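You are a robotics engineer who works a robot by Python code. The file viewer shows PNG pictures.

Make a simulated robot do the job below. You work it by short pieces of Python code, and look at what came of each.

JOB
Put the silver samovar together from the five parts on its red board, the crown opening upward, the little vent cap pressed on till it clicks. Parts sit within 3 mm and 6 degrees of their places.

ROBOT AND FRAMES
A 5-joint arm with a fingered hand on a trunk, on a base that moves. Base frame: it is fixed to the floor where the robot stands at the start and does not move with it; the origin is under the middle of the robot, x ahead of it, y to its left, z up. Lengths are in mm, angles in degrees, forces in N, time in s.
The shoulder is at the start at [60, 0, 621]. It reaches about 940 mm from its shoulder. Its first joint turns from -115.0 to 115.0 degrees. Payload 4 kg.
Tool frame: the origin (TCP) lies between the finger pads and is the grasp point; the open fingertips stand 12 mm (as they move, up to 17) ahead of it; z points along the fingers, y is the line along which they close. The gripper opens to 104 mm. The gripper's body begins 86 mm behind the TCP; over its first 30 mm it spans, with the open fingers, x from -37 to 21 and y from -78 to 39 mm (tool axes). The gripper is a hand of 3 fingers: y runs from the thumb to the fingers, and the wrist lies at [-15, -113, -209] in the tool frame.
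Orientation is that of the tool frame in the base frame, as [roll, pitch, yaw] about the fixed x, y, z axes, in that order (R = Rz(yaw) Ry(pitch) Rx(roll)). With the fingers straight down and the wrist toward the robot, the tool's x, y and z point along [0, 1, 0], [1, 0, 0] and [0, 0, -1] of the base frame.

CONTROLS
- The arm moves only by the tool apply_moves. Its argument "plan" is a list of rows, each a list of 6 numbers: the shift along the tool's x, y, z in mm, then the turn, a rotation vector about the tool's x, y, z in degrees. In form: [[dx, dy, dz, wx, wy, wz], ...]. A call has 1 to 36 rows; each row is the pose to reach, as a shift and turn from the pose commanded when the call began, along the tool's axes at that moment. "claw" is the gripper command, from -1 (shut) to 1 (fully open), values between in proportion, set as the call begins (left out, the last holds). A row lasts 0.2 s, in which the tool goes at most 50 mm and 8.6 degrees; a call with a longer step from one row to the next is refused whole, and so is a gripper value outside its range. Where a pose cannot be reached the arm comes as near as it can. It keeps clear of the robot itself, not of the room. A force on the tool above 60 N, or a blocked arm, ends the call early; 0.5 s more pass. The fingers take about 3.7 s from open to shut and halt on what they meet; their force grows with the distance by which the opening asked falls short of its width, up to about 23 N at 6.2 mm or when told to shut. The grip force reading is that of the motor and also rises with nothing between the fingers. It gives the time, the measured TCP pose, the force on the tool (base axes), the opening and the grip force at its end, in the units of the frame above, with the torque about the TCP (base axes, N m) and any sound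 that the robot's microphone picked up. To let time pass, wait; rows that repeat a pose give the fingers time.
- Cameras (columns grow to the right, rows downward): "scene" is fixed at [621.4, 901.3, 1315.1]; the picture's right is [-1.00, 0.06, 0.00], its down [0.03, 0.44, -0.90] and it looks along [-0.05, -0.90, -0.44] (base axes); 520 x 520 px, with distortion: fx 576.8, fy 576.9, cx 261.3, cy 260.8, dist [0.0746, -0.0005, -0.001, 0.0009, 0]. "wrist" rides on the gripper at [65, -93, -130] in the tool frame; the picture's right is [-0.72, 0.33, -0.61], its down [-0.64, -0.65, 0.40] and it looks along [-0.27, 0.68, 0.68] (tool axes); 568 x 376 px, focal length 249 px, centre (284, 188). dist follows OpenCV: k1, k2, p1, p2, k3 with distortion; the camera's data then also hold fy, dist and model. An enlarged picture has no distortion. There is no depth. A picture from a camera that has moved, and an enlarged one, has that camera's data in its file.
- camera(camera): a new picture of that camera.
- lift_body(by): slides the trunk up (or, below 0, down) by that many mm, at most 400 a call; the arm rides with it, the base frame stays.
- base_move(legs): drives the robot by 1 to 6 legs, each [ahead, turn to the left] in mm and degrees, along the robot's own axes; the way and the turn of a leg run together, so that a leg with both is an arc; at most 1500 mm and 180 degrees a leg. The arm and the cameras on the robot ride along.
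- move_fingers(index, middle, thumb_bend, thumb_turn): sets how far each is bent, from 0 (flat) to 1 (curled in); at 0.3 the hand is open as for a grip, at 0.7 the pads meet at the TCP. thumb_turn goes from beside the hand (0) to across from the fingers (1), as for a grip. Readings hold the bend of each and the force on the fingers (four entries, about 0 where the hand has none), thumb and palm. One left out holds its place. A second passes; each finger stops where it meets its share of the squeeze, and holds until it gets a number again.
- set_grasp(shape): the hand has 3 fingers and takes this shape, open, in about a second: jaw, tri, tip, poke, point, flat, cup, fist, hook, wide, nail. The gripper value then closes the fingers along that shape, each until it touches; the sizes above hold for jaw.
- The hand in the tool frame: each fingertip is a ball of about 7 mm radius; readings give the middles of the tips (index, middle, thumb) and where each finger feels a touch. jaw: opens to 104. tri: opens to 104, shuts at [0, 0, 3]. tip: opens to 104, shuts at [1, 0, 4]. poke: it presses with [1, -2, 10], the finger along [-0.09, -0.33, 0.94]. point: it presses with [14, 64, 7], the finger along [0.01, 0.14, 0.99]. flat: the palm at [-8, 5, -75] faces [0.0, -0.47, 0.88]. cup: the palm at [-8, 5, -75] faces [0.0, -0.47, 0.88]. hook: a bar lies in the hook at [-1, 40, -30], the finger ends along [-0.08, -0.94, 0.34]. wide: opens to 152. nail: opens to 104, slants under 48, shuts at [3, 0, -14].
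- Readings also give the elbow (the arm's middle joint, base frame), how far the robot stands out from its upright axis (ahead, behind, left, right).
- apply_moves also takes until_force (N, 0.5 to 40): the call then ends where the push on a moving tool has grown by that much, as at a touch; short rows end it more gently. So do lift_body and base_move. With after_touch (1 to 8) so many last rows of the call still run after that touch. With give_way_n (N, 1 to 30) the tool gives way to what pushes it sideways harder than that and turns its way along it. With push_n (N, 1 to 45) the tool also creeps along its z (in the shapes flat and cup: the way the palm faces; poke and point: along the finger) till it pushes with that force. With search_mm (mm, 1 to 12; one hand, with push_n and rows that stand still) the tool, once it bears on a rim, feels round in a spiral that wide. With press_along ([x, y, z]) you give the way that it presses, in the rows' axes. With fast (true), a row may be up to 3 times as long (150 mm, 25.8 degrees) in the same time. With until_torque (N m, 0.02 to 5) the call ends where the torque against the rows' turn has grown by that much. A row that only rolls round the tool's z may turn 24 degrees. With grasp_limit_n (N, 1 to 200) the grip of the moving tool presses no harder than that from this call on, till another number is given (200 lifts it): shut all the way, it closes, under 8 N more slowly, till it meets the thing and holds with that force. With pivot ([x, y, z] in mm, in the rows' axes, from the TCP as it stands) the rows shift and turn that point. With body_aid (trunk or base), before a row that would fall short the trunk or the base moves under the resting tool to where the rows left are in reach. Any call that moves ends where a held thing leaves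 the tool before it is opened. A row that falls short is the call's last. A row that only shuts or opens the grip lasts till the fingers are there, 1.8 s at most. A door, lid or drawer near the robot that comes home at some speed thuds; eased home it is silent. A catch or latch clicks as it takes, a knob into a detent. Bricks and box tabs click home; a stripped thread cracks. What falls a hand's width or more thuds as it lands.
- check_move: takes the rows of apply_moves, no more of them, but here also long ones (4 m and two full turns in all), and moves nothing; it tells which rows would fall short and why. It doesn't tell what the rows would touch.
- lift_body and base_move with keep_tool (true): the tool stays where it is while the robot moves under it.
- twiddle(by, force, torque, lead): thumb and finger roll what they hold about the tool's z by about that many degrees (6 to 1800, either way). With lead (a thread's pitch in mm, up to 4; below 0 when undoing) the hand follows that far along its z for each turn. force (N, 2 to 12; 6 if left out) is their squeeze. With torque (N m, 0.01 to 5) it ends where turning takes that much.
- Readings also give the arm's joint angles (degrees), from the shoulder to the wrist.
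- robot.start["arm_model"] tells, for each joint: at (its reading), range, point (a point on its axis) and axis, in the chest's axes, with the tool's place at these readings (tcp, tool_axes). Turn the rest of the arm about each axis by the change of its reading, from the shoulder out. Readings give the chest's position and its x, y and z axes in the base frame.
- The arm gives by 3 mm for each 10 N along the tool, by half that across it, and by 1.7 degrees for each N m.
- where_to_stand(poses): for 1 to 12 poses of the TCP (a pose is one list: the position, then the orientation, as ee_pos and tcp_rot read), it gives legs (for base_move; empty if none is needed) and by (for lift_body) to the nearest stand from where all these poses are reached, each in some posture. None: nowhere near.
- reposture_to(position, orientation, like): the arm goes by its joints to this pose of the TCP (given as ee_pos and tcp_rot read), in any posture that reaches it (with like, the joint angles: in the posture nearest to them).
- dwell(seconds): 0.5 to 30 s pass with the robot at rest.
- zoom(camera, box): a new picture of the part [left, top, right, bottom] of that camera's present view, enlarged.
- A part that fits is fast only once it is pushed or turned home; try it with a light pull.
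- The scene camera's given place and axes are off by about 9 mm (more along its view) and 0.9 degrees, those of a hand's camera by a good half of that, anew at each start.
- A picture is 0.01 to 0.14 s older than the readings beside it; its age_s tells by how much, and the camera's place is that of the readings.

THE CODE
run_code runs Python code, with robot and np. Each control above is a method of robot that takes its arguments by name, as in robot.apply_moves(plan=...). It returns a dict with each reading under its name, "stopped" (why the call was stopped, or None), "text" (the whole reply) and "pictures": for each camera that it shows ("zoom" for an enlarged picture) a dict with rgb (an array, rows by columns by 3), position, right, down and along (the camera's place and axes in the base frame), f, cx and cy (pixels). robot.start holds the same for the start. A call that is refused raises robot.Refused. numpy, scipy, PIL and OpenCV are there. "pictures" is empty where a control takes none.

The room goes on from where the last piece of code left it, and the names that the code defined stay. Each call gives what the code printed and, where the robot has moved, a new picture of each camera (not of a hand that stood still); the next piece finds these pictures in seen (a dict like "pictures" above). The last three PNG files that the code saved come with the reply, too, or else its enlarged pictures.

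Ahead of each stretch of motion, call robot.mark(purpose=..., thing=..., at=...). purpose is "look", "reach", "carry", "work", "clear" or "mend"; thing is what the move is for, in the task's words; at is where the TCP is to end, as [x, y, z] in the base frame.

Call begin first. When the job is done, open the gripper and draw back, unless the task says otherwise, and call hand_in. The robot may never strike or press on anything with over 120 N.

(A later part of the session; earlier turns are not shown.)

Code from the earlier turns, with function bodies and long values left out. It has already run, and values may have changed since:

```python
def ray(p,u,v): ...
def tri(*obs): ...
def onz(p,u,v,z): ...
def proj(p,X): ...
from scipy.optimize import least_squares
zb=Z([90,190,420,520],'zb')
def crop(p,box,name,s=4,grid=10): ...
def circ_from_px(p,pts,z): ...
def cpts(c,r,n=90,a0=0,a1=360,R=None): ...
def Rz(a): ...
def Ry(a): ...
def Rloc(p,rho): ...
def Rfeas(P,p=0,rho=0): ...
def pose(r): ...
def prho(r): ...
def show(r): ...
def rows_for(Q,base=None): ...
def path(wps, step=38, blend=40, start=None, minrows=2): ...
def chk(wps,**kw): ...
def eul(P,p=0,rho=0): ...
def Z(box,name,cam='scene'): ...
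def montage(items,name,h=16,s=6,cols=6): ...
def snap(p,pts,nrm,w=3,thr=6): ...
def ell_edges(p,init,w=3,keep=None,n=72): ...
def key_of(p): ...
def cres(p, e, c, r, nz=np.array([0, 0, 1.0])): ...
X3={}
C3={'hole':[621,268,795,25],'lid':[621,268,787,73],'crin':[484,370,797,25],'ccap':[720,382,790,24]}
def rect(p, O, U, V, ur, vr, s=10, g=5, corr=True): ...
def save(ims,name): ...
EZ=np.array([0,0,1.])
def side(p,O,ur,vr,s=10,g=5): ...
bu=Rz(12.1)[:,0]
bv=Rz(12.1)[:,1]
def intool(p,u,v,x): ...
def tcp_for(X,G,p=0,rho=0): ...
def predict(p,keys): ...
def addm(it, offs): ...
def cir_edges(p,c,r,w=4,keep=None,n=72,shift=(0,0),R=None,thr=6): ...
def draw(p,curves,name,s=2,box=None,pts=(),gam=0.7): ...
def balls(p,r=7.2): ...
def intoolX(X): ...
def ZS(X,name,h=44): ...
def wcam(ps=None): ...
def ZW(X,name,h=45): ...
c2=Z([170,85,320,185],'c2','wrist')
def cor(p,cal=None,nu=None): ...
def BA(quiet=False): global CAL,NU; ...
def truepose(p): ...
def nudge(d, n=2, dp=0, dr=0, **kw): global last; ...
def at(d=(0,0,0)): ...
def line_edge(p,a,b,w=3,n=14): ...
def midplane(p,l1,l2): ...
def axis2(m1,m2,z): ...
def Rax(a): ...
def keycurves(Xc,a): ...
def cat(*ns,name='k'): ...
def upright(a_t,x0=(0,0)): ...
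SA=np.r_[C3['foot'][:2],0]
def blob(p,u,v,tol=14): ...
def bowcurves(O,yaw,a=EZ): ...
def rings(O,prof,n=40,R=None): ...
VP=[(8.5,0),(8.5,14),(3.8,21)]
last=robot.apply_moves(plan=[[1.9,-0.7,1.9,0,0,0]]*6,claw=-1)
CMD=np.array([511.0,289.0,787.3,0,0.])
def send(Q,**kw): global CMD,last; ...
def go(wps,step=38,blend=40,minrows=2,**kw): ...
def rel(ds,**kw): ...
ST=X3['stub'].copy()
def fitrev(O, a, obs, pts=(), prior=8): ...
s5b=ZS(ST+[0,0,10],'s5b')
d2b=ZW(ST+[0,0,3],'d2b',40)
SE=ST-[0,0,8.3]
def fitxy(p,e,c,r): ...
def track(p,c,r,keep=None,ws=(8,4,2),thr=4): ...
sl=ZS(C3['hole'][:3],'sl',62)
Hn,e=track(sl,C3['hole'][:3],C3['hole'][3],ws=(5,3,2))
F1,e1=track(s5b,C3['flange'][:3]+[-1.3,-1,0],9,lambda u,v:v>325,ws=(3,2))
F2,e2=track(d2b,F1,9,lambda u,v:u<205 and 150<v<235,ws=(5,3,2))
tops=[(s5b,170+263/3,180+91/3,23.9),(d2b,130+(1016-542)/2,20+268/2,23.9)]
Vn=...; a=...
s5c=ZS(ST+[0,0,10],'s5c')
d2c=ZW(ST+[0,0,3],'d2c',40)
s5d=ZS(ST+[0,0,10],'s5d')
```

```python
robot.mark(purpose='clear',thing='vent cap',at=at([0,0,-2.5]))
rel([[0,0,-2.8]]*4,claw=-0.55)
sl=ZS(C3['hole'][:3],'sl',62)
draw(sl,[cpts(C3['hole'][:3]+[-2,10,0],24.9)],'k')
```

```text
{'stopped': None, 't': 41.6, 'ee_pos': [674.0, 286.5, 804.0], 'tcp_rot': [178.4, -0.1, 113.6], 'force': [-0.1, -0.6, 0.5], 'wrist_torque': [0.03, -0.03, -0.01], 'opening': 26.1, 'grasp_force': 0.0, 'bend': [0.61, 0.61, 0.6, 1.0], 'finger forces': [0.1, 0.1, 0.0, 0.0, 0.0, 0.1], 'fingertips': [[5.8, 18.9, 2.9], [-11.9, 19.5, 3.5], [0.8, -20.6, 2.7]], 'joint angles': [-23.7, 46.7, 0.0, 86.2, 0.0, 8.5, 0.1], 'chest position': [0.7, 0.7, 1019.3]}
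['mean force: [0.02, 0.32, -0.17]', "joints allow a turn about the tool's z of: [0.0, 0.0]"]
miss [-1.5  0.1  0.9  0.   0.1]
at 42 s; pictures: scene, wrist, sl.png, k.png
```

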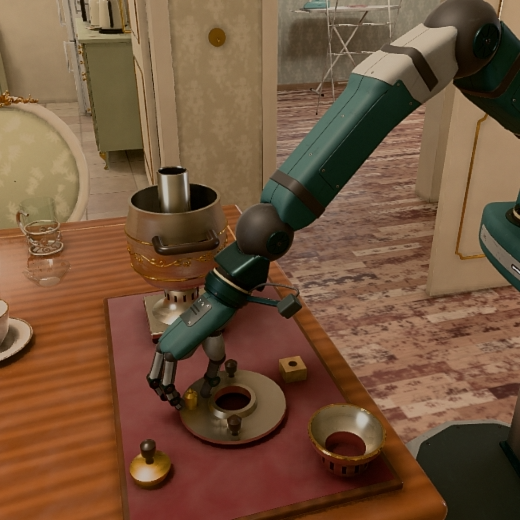

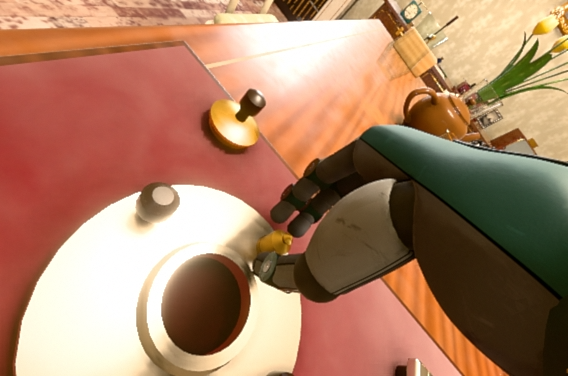

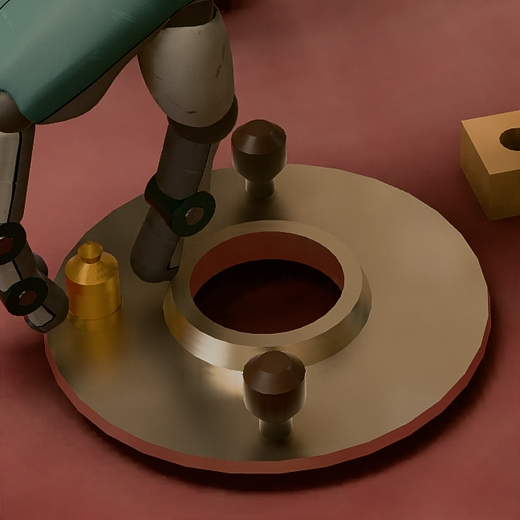

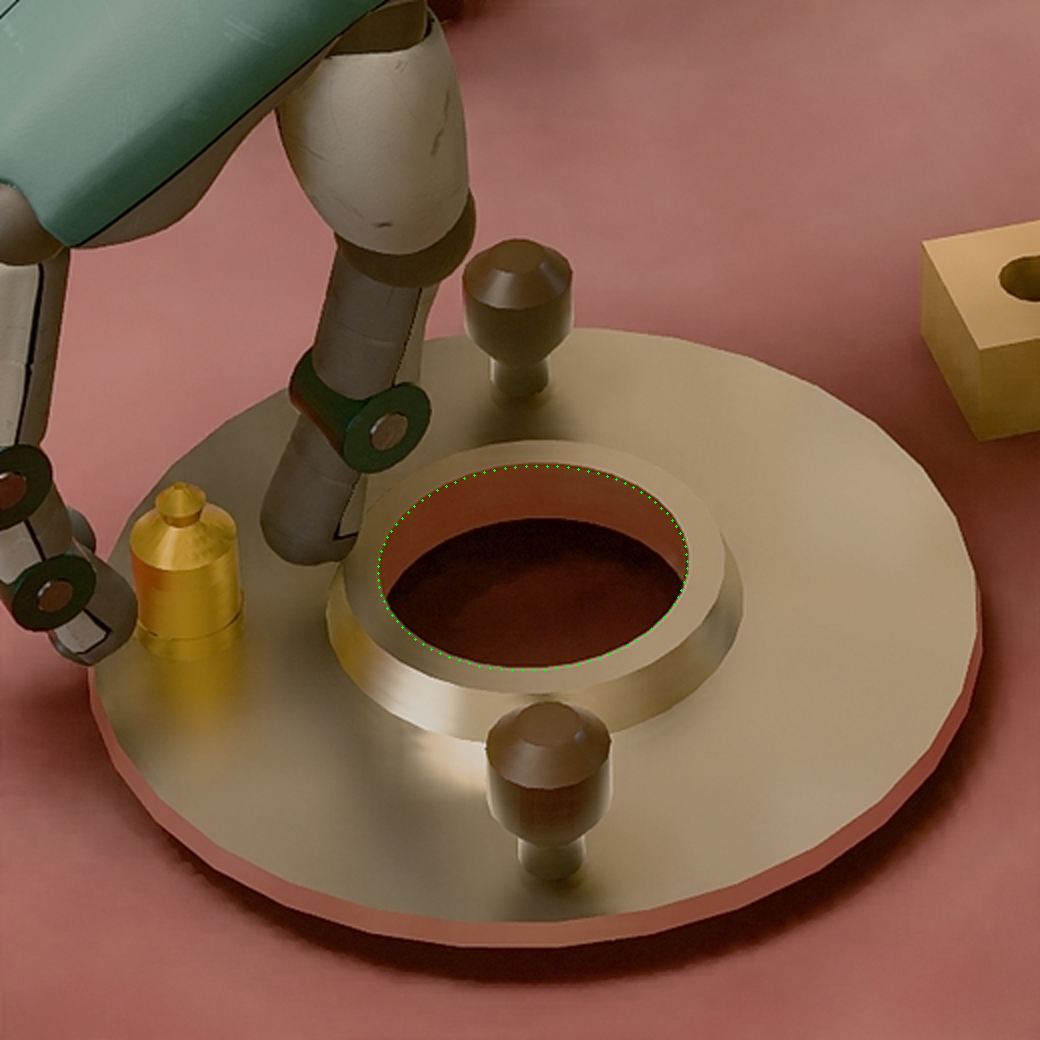

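```python
Hn,e=track(sl,C3['hole'][:3]+[-2,9.5,0],C3['hole'][3],ws=(3,2));L0=Hn-[0,0,8];print(L0)
vt=onz(cor(sl),91,243.5,812.3);print(vt,np.degrees(np.arctan2(*(vt-L0)[1::-1])))
print('collar base r',np.linalg.norm(onz(cor(sl),371,305,L0[2])-L0),'top r',np.linalg.norm(onz(cor(sl),362.5,282,Hn[2])-Hn))
LP,LR=-0.15,-6
GL=np.array([-2.6,0.2,12.0])
w=tcp_for(L0,GL,LP,LR);Rg=Rfeas(w[:3],LP,LR);print(w,'vent in tool',Rg.T@(vt-[0,0,12]-w[:3]))
robot.mark(purpose='reach',thing='lid',at=[float(x) for x in w[:3]+[0,0,32]])
rel([[0,0,5],[0,0,15],[-1,0,27]])
go([CMD+[-8,0,12,0,0],w+[0,0,44,0,0],w+[0,0,32,0,0]],step=13,blend=20,claw=0.46,minrows=9)
sl=ZS(L0+[0,0,15],'sl',55);e1=ZW(L0+[0,0,15],'e1',85)
LPf=[(71.8,0),(33.5,0),(30.5,8),(24.9,8)]
draw(sl,rings(L0,LPf,80)+balls(sl),'x1',s=1.5);draw(e1,rings(L0,LPf,80),'x2',s=1.5);cat('x1','x2')
print(intoolX(L0+[0,0,32]))
```

```text
[618.61286454 281.35997488 784.38677331]
[674.00114635 282.54750256 812.3       ] 1.2282363557781122
collar base r 33.61529374377841 top r 30.848630013379374
[616.72470969 284.13736543 796.19867295  -0.15        -6.        ] vent in tool [-30.89131759  48.38404054  -2.15635382]
{'stopped': None, 't': 42.6, 'ee_pos': [672.6, 286.6, 829.7], 'tcp_rot': [178.4, -0.1, 113.6], 'force': [0.1, 1.4, -0.1], 'wrist_torque': [-0.02, 0.01, 0.01], 'opening': 24.1, 'grasp_force': 0.1, 'bend': [0.61, 0.61, 0.6, 1.0], 'finger forces': [0.0, 0.0, 0.1, 0.0, 0.0, 0.0], 'fingertips': [[5.6, 18.9, 3.3], [-11.8, 19.2, 4.5], [0.8, -20.6, 2.7]], 'joint angles': [-23.7, 43.9, 0.0, 86.5, 0.0, 11.0, 0.2], 'chest position': [0.5, 0.6, 1019.3]}
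["joints allow a turn about the tool's z of: [0.0, 0.0]"]
miss [-1.4  0.2 -0.7  0.   0.1]
{'stopped': None, 't': 44.8, 'ee_pos': [615.6, 281.9, 828.2], 'tcp_rot': [180.0, 3.7, 120.9], 'force': [-0.6, 0.1, -0.3], 'wrist_torque': [0.01, 0.01, 0.0], 'opening': 75.1, 'grasp_force': 0.0, 'bend': [0.41, 0.41, 0.42, 0.99], 'finger forces': [0.0, 0.0, 0.0, 0.0, 0.0, 0.0], 'fingertips': [[5.9, 43.9, 3.4], [-10.9, 45.0, 3.8], [0.4, -46.3, 3.1]], 'joint angles': [-26.0, 37.3, 0.0, 98.2, 0.0, 7.3, -6.1], 'chest position': [0.8, 0.6, 1019.3]}
["joints allow a turn about the tool's z of: [0.0, 0.0]"]
miss [-1.1 -2.2  0.  -0.  -0.2]
[-1.2  2.3 11.9]
at 45 s; pictures: scene, wrist, sl.png, e1.png, k.png
```

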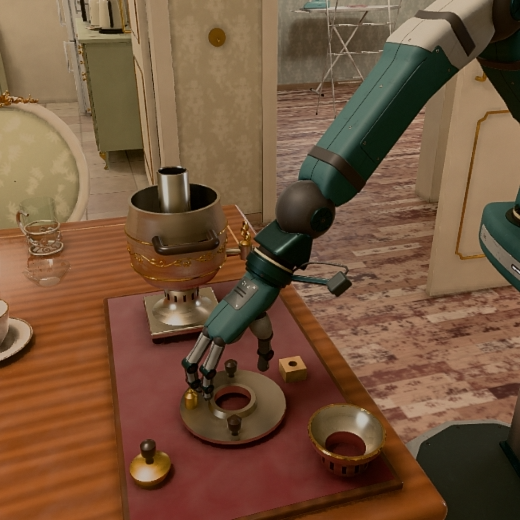

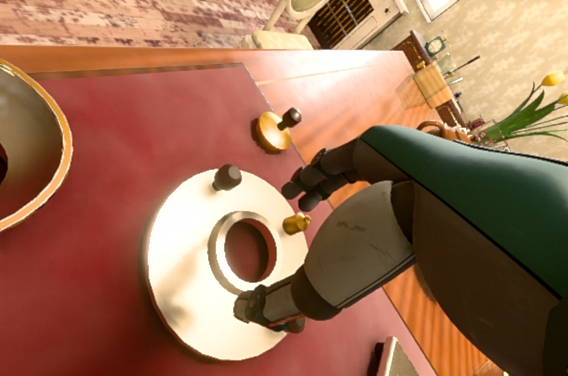

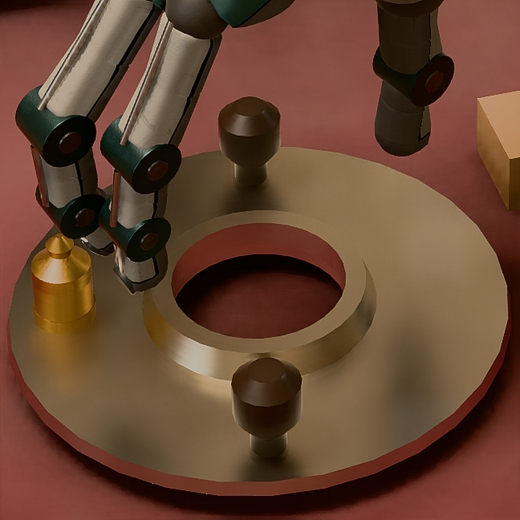

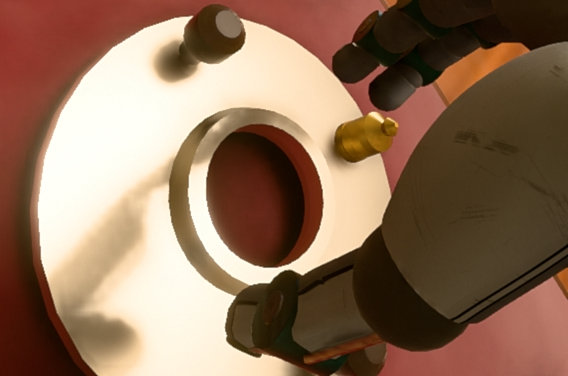

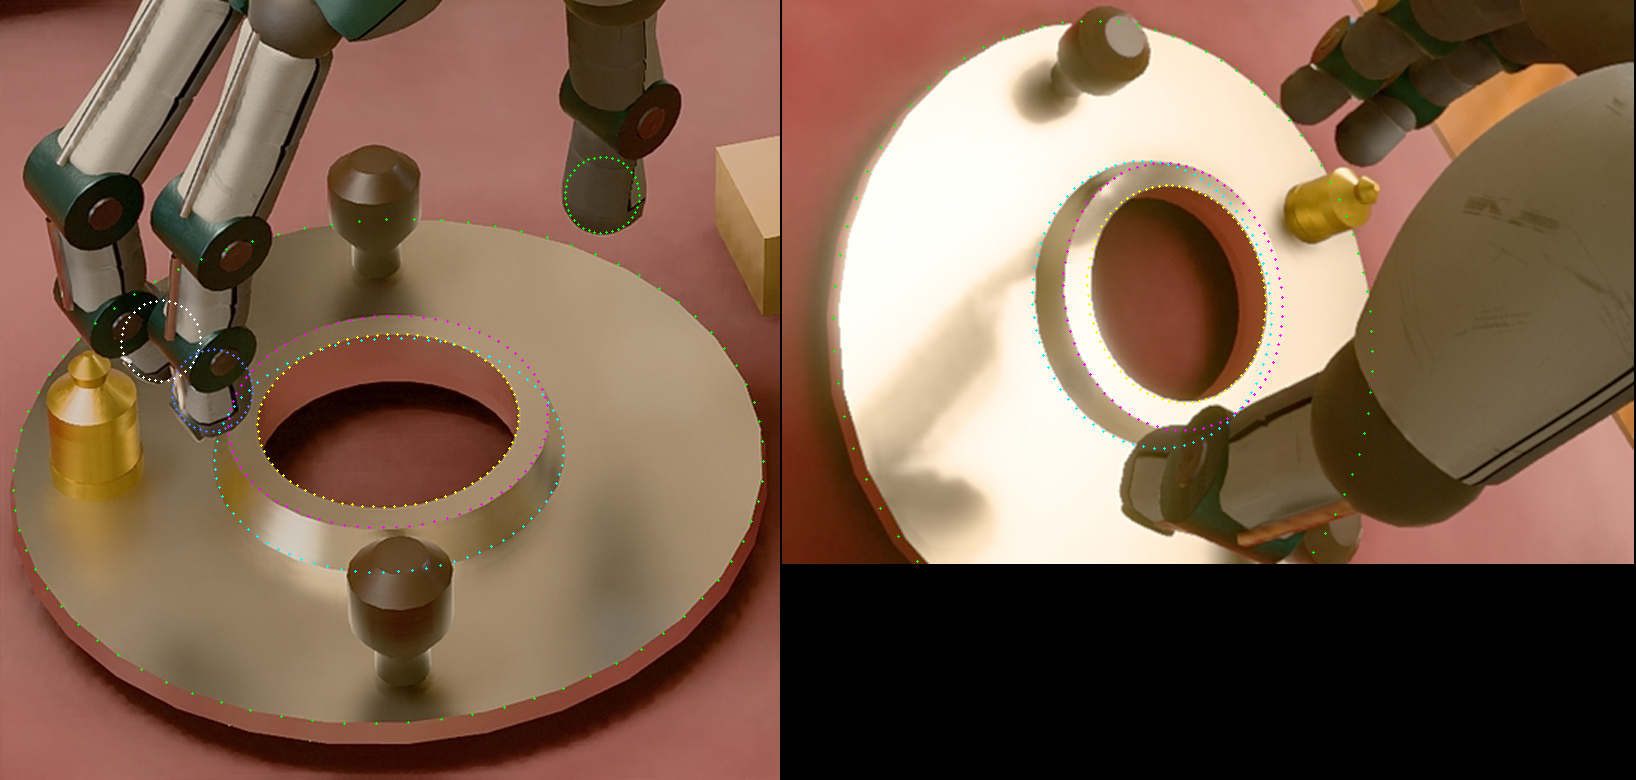

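```python
GL=np.array([-1.6,-0.2,12.0])
w=tcp_for(L0,GL,LP,LR);print(w)
robot.mark(purpose='reach',thing='lid',at=[float(x) for x in w[:3]])
send([w+[0,0,z,0,0] for z in (28,23,18,13,9,6,3.5,1.5,0,-1.2,-2.2)],until_force=2.5)
sl=ZS(L0+[0,0,15],'sl',55);e1=ZW(L0+[0,0,5],'e1',85)
print(intoolX(L0))
```

```text
[617.58258183 283.4865216  796.26180243  -0.15        -6.        ]
{'stopped': "stopped in row 11: the force on the tool changed by as much as was asked; the commanded pose now lies on the row's line, as far along as the tool got", 't': 47.7, 'ee_pos': [616.8, 282.7, 795.2], 'tcp_rot': [180.0, 3.7, 120.8], 'force': [-1.0, 0.4, 0.3], 'wrist_torque': [0.02, 0.01, -0.02], 'opening': 73.3, 'grasp_force': 0.0, 'bend': [0.41, 0.41, 0.42, 0.99], 'finger forces': [0.2, 0.0, 0.0, 0.0, 0.0, 0.1], 'fingertips': [[5.5, 46.0, 3.2], [-10.9, 45.0, 3.8], [0.4, -46.3, 3.1]], 'joint angles': [-26.0, 41.3, 0.0, 97.9, 0.0, 3.7, -6.1], 'chest position': [0.7, 0.6, 1019.3]}
["joints allow a turn about the tool's z of: [0.0, 0.0]", "stopped in row 11: the force on the tool changed by as much as was asked; the commanded pose now lies on the row's line, as far along as the tool got"]
miss [-0.8 -0.8  1.1 -0.  -0.1]
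[-1.4  0.9 10.9]
at 48 s; pictures: scene, wrist, sl.png, e1.png
```

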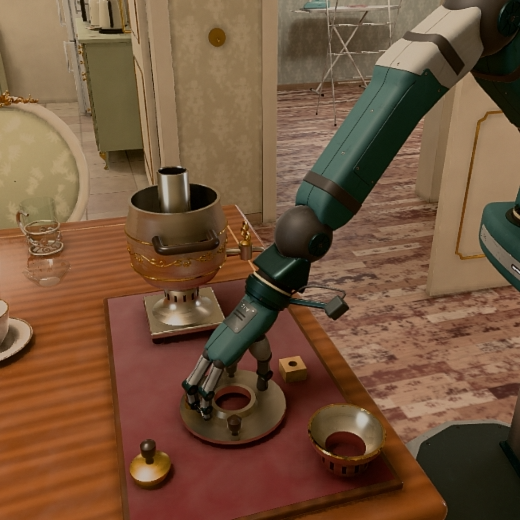

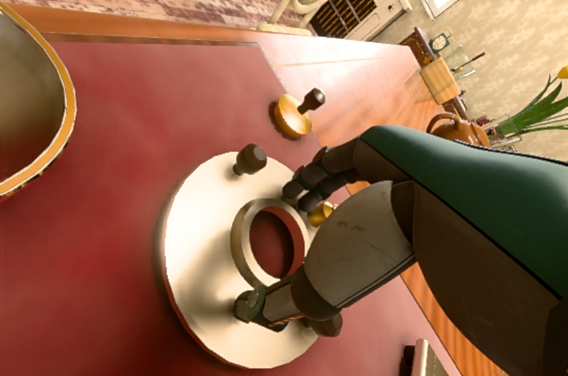

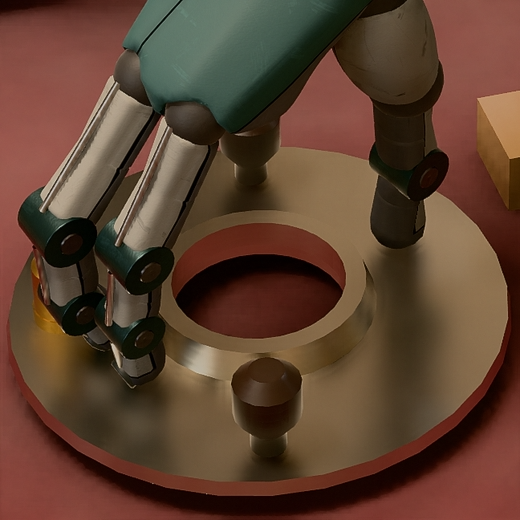

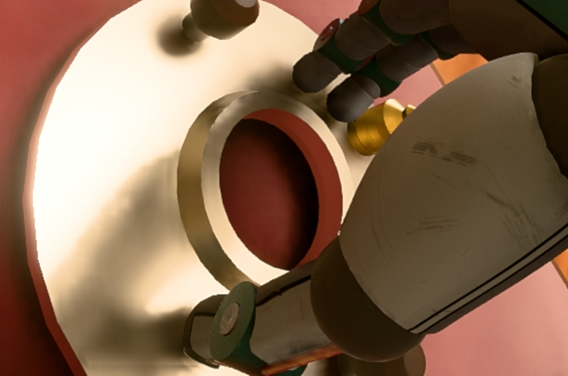

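```python
robot.mark(purpose='reach',thing='lid',at=at())
rel([[0,0,0]]*5,claw=-1,grasp_limit_n=15)
sl=ZS(L0+[0,0,15],'sl',55);e1=ZW(L0+[0,0,5],'e1',85)
draw(sl,rings(L0,LPf,80),'x1',s=1.5);draw(e1,rings(L0,LPf,80),'x2',s=1.5);cat('x1','x2')
```

```text
{'stopped': None, 't': 49.9, 'ee_pos': [616.8, 284.0, 796.6], 'tcp_rot': [179.8, 3.8, 120.8], 'force': [0.4, 0.1, 2.8], 'wrist_torque': [0.03, -0.05, -0.05], 'opening': 53.5, 'grasp_force': 14.7, 'bend': [0.49, 0.5, 0.5, 1.0], 'finger forces': [9.9, 3.6, 0.0, 0.1, 13.4, 0.1], 'fingertips': [[5.7, 33.9, 4.2], [-12.4, 33.7, 4.5], [-0.2, -36.2, 2.8]], 'joint angles': [-25.9, 41.1, 0.0, 97.9, 0.0, 3.6, -6.1], 'chest position': [0.5, 0.5, 1019.3]}
['mean force: [-0.02, 0.06, 1.39]', 'touch: [[5.6, 29.8, 6.5], [-10.3, 28.4, 5.0], [-0.4, -30.7, 4.9]]', "joints allow a turn about the tool's z of: [0.0, 0.0]"]
miss [ 0.   1.3  1.4 -0.2  0. ]
at 50 s; pictures: scene, wrist, sl.png, e1.png, k.png
```

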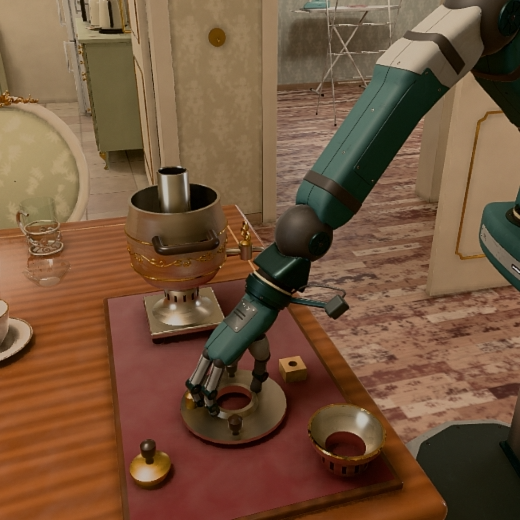

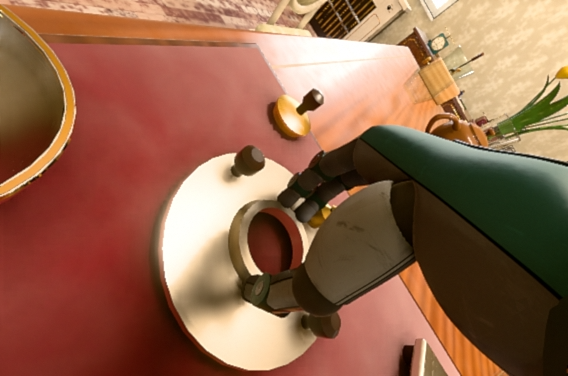

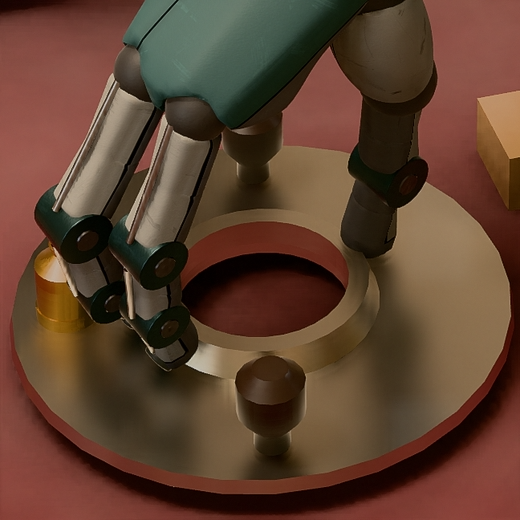

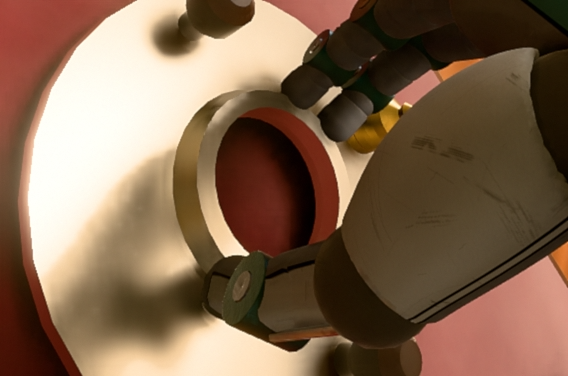

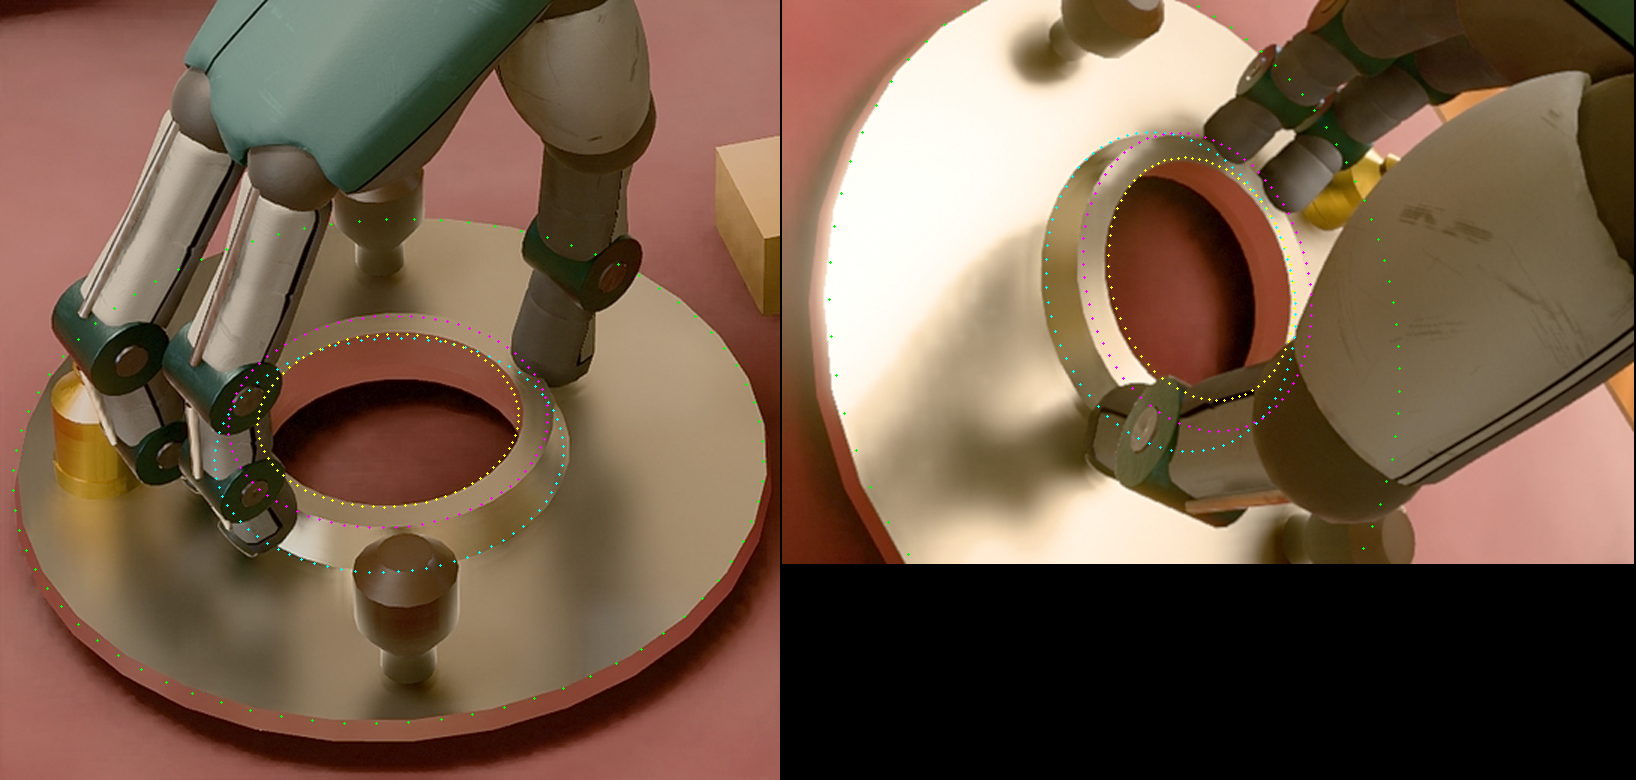

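```python
robot.mark(purpose='carry',thing='lid',at=at([0,0,12]))
boxL=[110,140,400,332]
e2=Z(boxL,'e2','wrist')
rel([[0,0,z] for z in (1.5,4,7,10,13)])
sl=ZS(L0+[0,0,15],'sl',58);e3=Z(boxL,'e3','wrist')
def lidfit(ps,O,a,ws=(8,5,3,2),masks=None):
    for w_ in ws:
        Ra=Rax(a);a=Ra[:,2];obs=[]
        for p in ps:
            k=(masks or {}).get(p['name'])
            obs+=[(p,cir_edges(p,O+a*z,r,w_,k,n=n,R=Ra,thr=5),r,z) for r,z,n in((71.7,0,120),(24.9,8,60))]
        obs=[o for o in obs if len(o[1])]
        O,a,e=fitrev(O,a,obs)
    print(O.round(2),np.degrees(a[:2]).round(2),round(e,2),[len(o[1]) for o in obs]);return O,a
Ln,a=lidfit([sl,e3],L0+[-1,-.5,pose(last)[0][2]-797.2],EZ);print(intoolX(Ln))
draw(sl,rings(Ln,LPf,80,Rax(a)),'x1',s=1.5);draw(e3,rings(Ln,LPf,80,Rax(a)),'x2',s=1.5);cat('x1','x2')
```

```text
{'stopped': 'stopped in row 5: the held thing left the tool; the commanded pose is now the measured one', 't': 51.3, 'ee_pos': [616.3, 283.4, 809.3], 'tcp_rot': [-180.0, 3.6, 120.8], 'force': [-0.2, -0.4, -0.5], 'wrist_torque': [-0.01, -0.02, -0.02], 'opening': 27.2, 'grasp_force': 0.0, 'bend': [0.66, 0.61, 0.62, 1.0], 'finger forces': [0.1, 0.0, 0.1, 0.0, 0.1, 0.1], 'fingertips': [[5.4, 15.3, 1.9], [-11.6, 18.9, 3.3], [1.3, -11.9, 0.2]], 'joint angles': [-26.0, 39.6, 0.0, 98.1, 0.0, 5.1, -6.1], 'chest position': [0.7, 0.6, 1019.3]}
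["joints allow a turn about the tool's z of: [0.0, 0.0]", 'stopped in row 5: the held thing left the tool; the commanded pose is now the measured one']
miss [-0.5  0.3  0.7  0.1  0.1]
[617.88 280.67 797.72] [2.97 0.47] 0.74 [9, 19, 9, 19]
[-2.4 -0.  11.8]
at 52 s; pictures: scene, wrist, sl.png, e3.png, k.png
```

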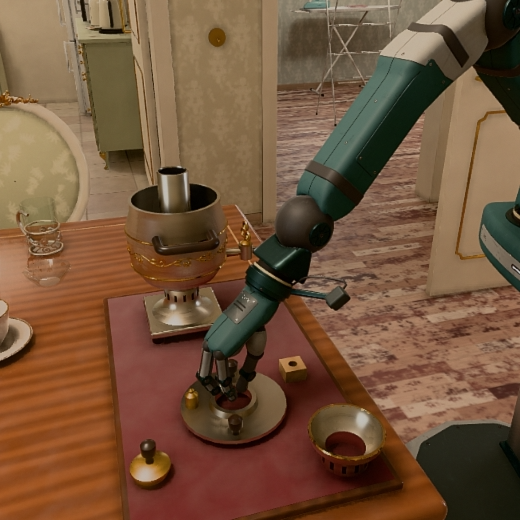

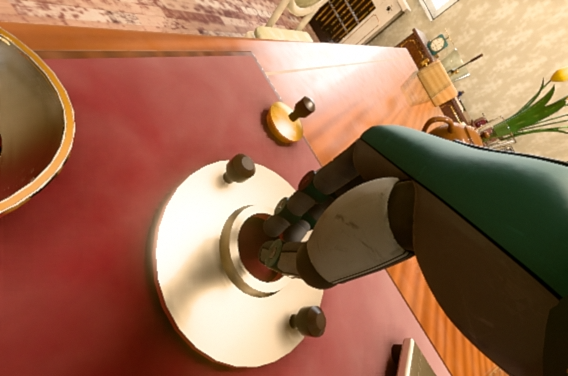

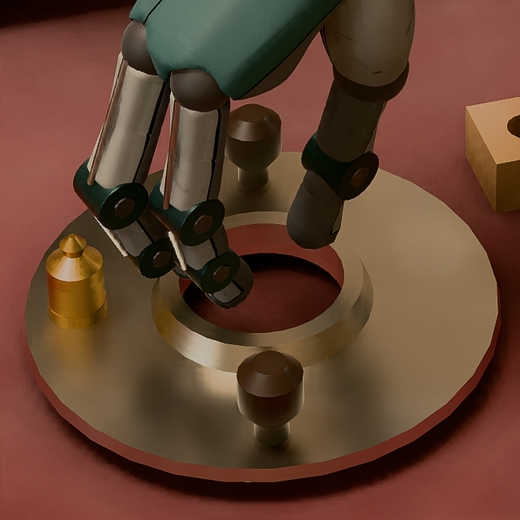

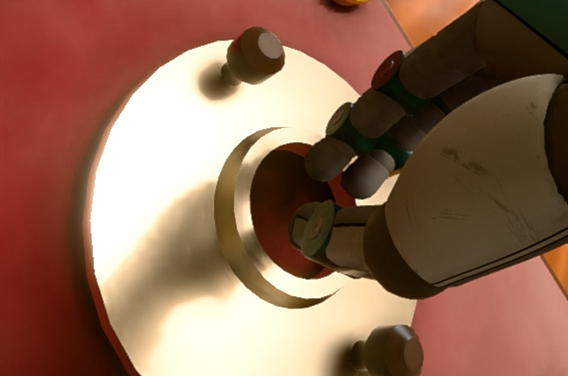

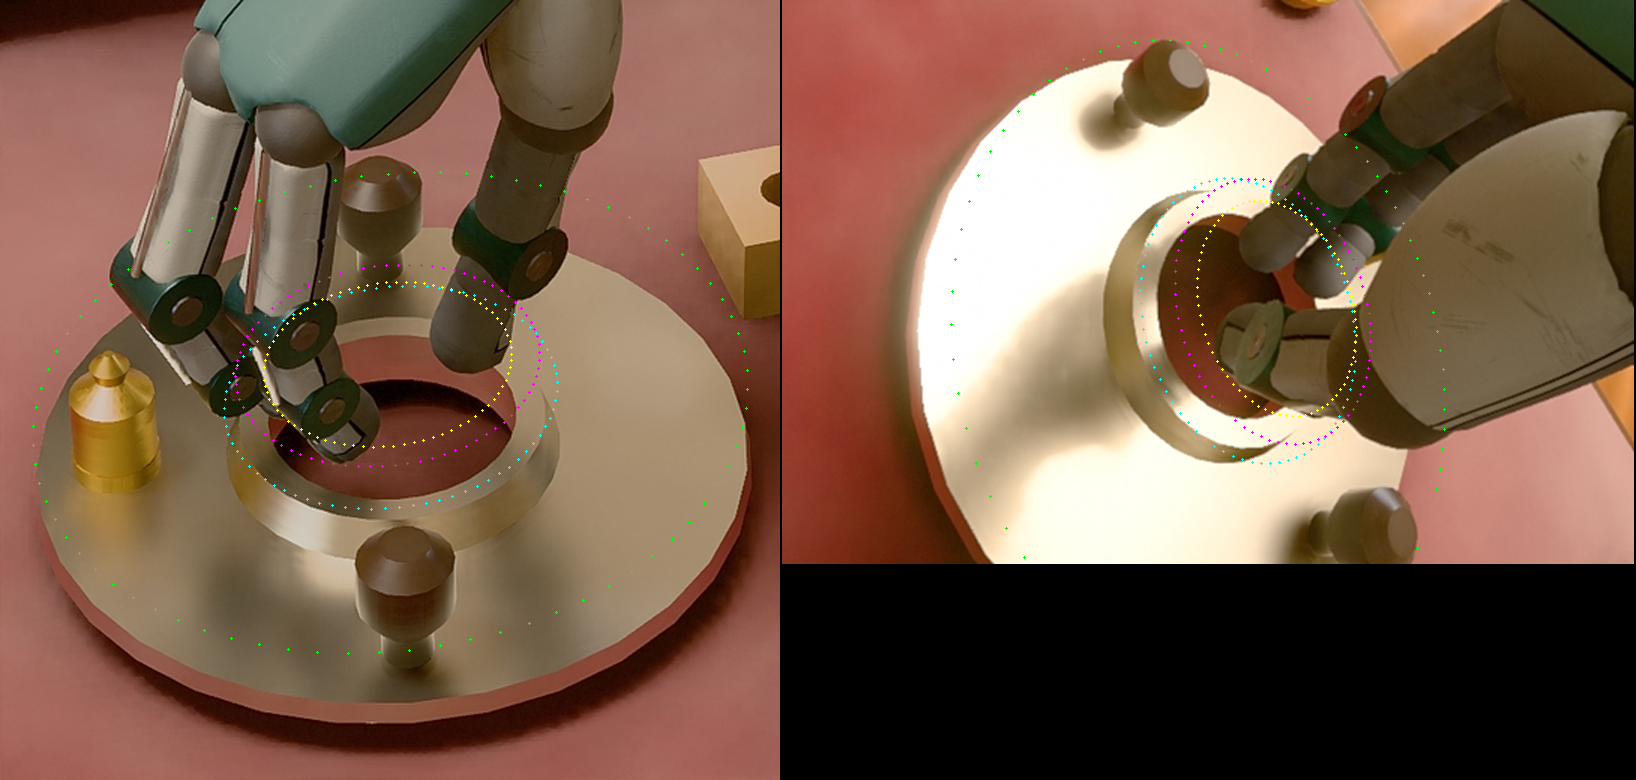

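```python
def lidpose(p,c0,yaw0):
    H,e=track(p,np.r_[c0[:2],784.4],71.7,ws=(8,4,2),thr=6)
    H2,e=track(p,H+[0,0,8],24.9,ws=(3,2));print(H,H2);return H2-[0,0,8]
L0=lidpose(sl,L0+[-1,-.5,0],1)
kb=onz(cor(sl),272,362.5,810.3);ka=onz(cor(sl),255,113,810.3);print(kb,ka,(ka+kb)/2,np.degrees(np.arctan2(*(kb-ka)[1::-1])))
KN=[(5,0),(5,8),(8.3,12.5),(8.3,22),(4.6,26)]
draw(c2,rings(X3['knobB']-[0,0,26],KN),'x1',s=5,box=(270,80,390,190));draw(sl,rings(kb-[0,0,26],KN),'x2',s=5,box=(225,340,320,455));cat('x1','x2')
# quasi-static drag of a ring-supported lid by one knob
def drag(c,th,pts,rs=63):
    c=np.array(c[:2],float);an=np.linspace(0,2*np.pi,60,endpoint=False);ring=rs*np.stack([np.cos(an),np.sin(an)],1);out=[]
    from scipy.optimize import minimize_scalar
    for T in pts:
        k0=c+58*np.array([np.cos(th),np.sin(th)])
        for q in np.linspace(k0,T[:2],12)[1:]:
            k=c+58*np.array([np.cos(th),np.sin(th)]);v=q-k;r=c+ring-k
            w_=minimize_scalar(lambda w:np.linalg.norm(v+w*np.stack([-r[:,1],r[:,0]],1),axis=1).mean()+MT*abs(w),bounds=(-.1,.1),method='bounded',options=dict(xatol=1e-8)).x
            th+=w_;c=q-58*np.array([np.cos(th),np.sin(th)])
        out.append([*c,np.degrees(th),np.degrees(np.arctan2(c[1],c[0]-60))-1.3])
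    return np.array(out)
for MT in (0,10,20):
    print(MT,drag(L0,np.radians(91),[kb+[20,0,0]]).round(1))
```

```text
[617.67393716 280.70666461 784.4       ] [617.68851821 280.85288679 792.4       ]
[615.96404654 338.53066304 810.3       ] [617.67834367 222.9877296  810.3       ] [616.82119511 280.75919632 810.3       ] 90.85002848031088
0 [[627.8 281.1  81.9  25. ]]
10 [[628.2 281.   82.3  25. ]]
20 [[628.9 281.   83.   25. ]]
at 52 s; pictures: k.png
```

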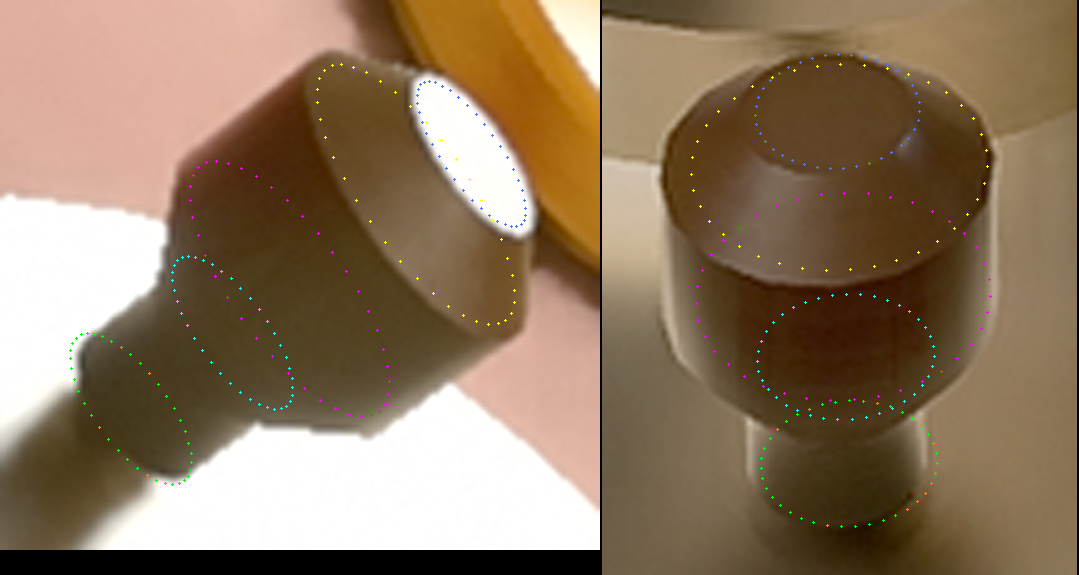

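```python
KN=[(5,0),(9,12),(9,22),(5,26)]
kb=L0+58*Rz(90.85)[:,0]
GKn=np.array([-2.3,0.3,20.5])
w=tcp_for(kb,GKn);print(w)
robot.mark(purpose='mend',thing='lid',at=[float(x) for x in w[:3]])
Rg=Rfeas(w[:3]);w1_=w+np.r_[Rg@[-24,0,-4],0,0]
go([w1_,w],step=14,blend=15,claw=-0.25,grasp_limit_n=200)
print(intoolX(kb))
rel([[0,0,0]]*6,claw=-1,grasp_limit_n=2.5)
sl=ZS(L0+[0,0,15],'sl',62)
```

```text
[615.41170262 340.68329822 804.9          0.           0.        ]
{'stopped': None, 't': 53.9, 'ee_pos': [616.1, 338.3, 804.2], 'tcp_rot': [179.9, 0.1, 120.1], 'force': [-0.1, 0.1, 0.2], 'wrist_torque': [0.01, 0.02, -0.03], 'opening': 39.5, 'grasp_force': 0.0, 'bend': [0.55, 0.56, 0.55, 1.0], 'finger forces': [0.0, 0.1, 0.0, 0.1, 0.1, 0.0], 'fingertips': [[6.5, 27.1, 3.9], [-10.8, 25.8, 3.8], [-0.3, -26.7, 2.8]], 'joint angles': [-30.0, 43.5, 0.0, 91.6, 0.0, 7.8, -0.2], 'chest position': [0.7, 0.7, 1019.3]}
["joints allow a turn about the tool's z of: [0.0, 0.0]"]
miss [ 0.7 -2.4 -0.7 -0.1 -0.1]
[ 0.1  0.9 19.8]
{'stopped': None, 't': 56.6, 'ee_pos': [615.6, 340.2, 803.9], 'tcp_rot': [179.9, 0.1, 120.1], 'force': [-0.8, -0.8, 0.0], 'wrist_torque': [-0.01, 0.01, -0.05], 'opening': 11.2, 'grasp_force': 2.4, 'bend': [0.65, 0.67, 0.65, 1.0], 'finger forces': [2.0, 0.4, 0.0, 0.0, 2.8, 0.0], 'fingertips': [[6.2, 12.7, 4.1], [-10.6, 11.2, 4.3], [0.1, -15.3, 2.9]], 'joint angles': [-30.1, 43.6, 0.0, 91.5, 0.0, 7.9, -0.1], 'chest position': [0.7, 0.7, 1019.3]}
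['mean force: [-0.1, 0.31, 0.16]', 'touch: [[2.9, 8.8, 3.8], [-5.3, 7.2, 3.4], [-1.6, -8.4, 2.5]]', "joints allow a turn about the tool's z of: [0.0, 0.0]"]
miss [-0.   0.2 -0.8 -0.1  0. ]
at 57 s; pictures: scene, wrist, sl.png
```

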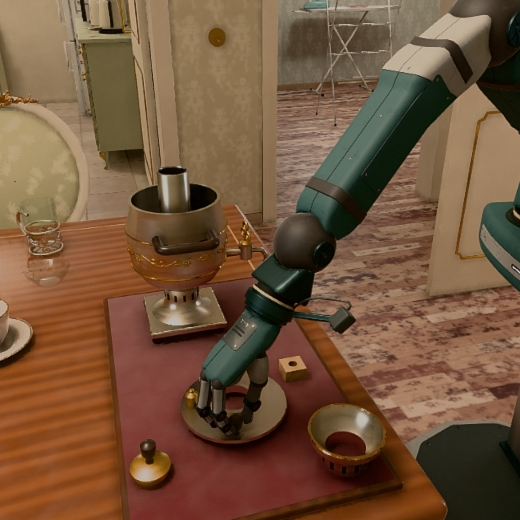

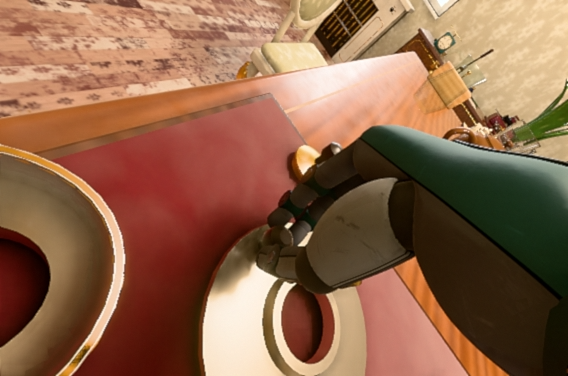

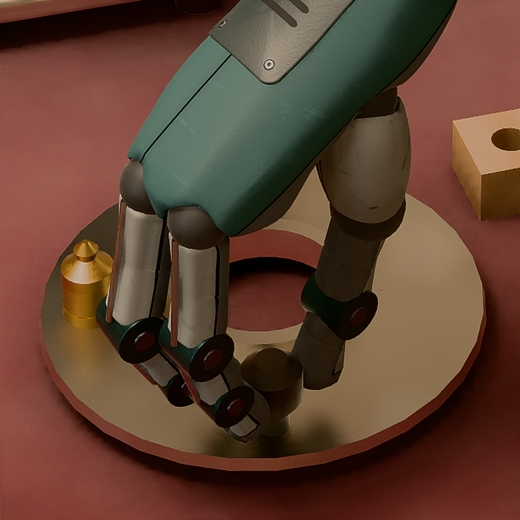

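```python
GKn=np.array([-1.8,0.3,20.2])
IC=kb-135*Rz(90.85)[:,0]
def arc(IC,r,a0,a1,n):
    k=np.arange(n);v=np.minimum(1,np.minimum((k+1)/2.5,(n-k)/2.5));t=np.cumsum(v)/v.sum()
    return [IC+r*Rz(a0+(a1-a0)*x)[:,0] for x in t]
Q=[tcp_for(X,GKn) for X in arc(IC,135,90.85,50,10)]
robot.mark(purpose='mend',thing='lid',at=[float(x) for x in Q[-1][:3]])
send(Q)
Lp=IC+77*Rz(50)[:,0]
sl=ZS(Lp+[0,0,15],'sl',62);draw(sl,rings(Lp,LPf,80),'k',s=1.5)
```

```text
{'stopped': None, 't': 59.0, 'ee_pos': [703.3, 308.7, 804.0], 'tcp_rot': [-179.9, -0.2, 114.3], 'force': [-0.8, 0.1, 0.6], 'wrist_torque': [0.0, 0.0, -0.02], 'opening': 11.8, 'grasp_force': 3.1, 'bend': [0.67, 0.66, 0.65, 1.0], 'finger forces': [1.0, 2.2, 0.1, 0.1, 3.7, 0.0], 'fingertips': [[5.8, 12.1, 4.1], [-10.9, 11.6, 3.7], [1.6, -14.7, 3.3]], 'joint angles': [-24.5, 52.8, 0.0, 73.5, 0.0, 16.8, 0.1], 'chest position': [0.8, 0.6, 1019.3]}
['touch: [[2.7, 6.6, 3.4], [-8.3, 7.7, 3.7], [-2.1, -9.8, 2.9]]', "joints allow a turn about the tool's z of: [0.0, 0.0]"]
miss [-1.3 -0.1 -0.6  0.1  0.2]
at 59 s; pictures: scene, wrist, sl.png, k.png
```

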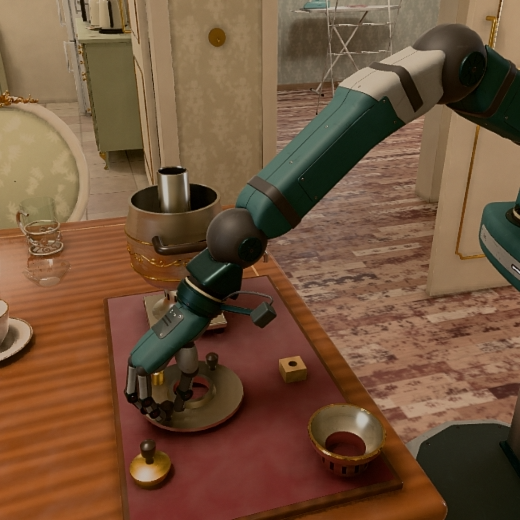

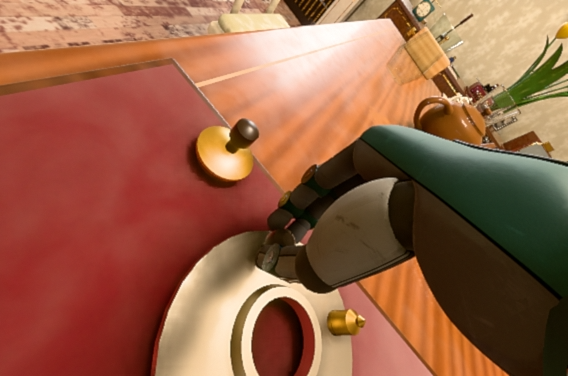

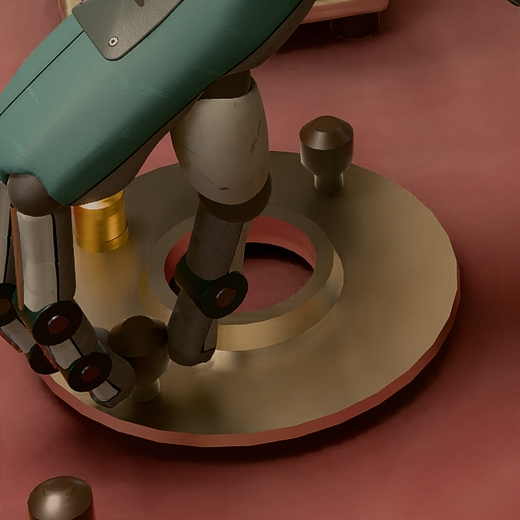

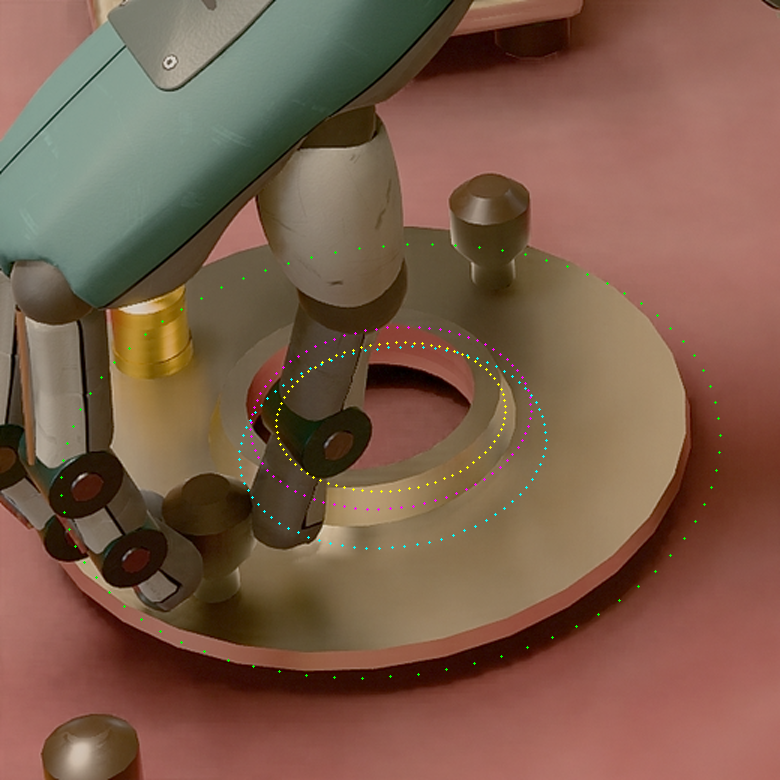

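```python
ka=onz(cor(sl),325.5,124,810.3);kb2=onz(cor(sl),138,324,810.3);L1=(ka+kb2)/2-[0,0,25.9];th1=np.degrees(np.arctan2(*(kb2-ka)[1::-1]));print(ka,kb2,L1,th1,np.linalg.norm(kb2-ka))
def trailer(k,th,pts,l):
    k=np.array(k[:2],float);th=np.radians(th);out=[]
    for T in pts:
        for q in np.linspace(k,T[:2],12)[1:]:
            th+=(q-k)@[-np.sin(th),np.cos(th)]/l;k=q
        c=k-58*np.array([np.cos(th),np.sin(th)]);out.append([*k,*c,np.degrees(th),np.degrees(np.arctan2(c[1],c[0]-60))-1.3,(np.r_[c,0]-SA)@bv,(np.r_[c,0]-SA)@bu])
    return np.array(out)
for l in (135,160,180,200,220):print(l,trailer(kb,90.85,arc(IC,135,90.85,50,10),l)[-1].round(1))
for u,v in [(21,173),(57,519)]:print((onz(cor(zb),u,v,772.3)-SA)@bu)
```

```text
[646.64996425 204.82554287 810.3       ] [703.89880546 304.16311889 810.3       ] [675.27438485 254.49433088 784.4       ] 60.04489440411041 114.65332018359196
135 [705.6 307.3 668.3 262.8  50.   22.1 213.6  16.8]
160 [705.6 307.3 673.6 258.9  56.5  21.6 208.7  21.1]
180 [705.6 307.3 677.  256.8  60.4  21.3 205.9  23.9]
200 [705.6 307.3 679.8 255.4  63.5  21.1 203.9  26.4]
220 [705.6 307.3 682.1 254.2  66.1  20.9 202.3  28.5]
128.25457770933167
125.93178190241696
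at 59 s; pictures: none, as the robot has not moved
```

```python
robot.mark(purpose='mend',thing='lid',at=at([-50,40,0]))
rel([np.array([-50,40,0])*t for t in (0,0.08,0.25,0.48,0.71,0.9,1)],claw=-1,grasp_limit_n=14)
sl=ZS(L1+[-50,40,15],'sl',62)
```

```text
{'stopped': None, 't': 60.8, 'ee_pos': [654.4, 351.2, 805.2], 'tcp_rot': [179.7, 0.2, 119.2], 'force': [0.8, -0.6, 0.4], 'wrist_torque': [0.02, 0.0, 0.02], 'opening': 7.2, 'grasp_force': 10.1, 'bend': [0.7, 0.65, 0.66, 1.0], 'finger forces': [3.3, 7.7, 0.0, 0.0, 7.6, 0.1], 'fingertips': [[6.1, 8.4, 5.3], [-10.8, 13.1, 5.2], [-0.2, -12.3, 3.4]], 'joint angles': [-29.3, 49.0, 0.0, 81.0, 0.0, 12.7, -0.1], 'chest position': [0.7, 0.7, 1019.3]}
['touch: [[0.7, 6.5, 3.5], [-9.8, 8.8, 5.2], [-2.3, -8.6, 2.9]]', "joints allow a turn about the tool's z of: [0.0, 0.0]"]
miss [ 0.2  2.4  0.8 -0.3 -0.1]
at 61 s; pictures: scene, wrist, sl.png
```

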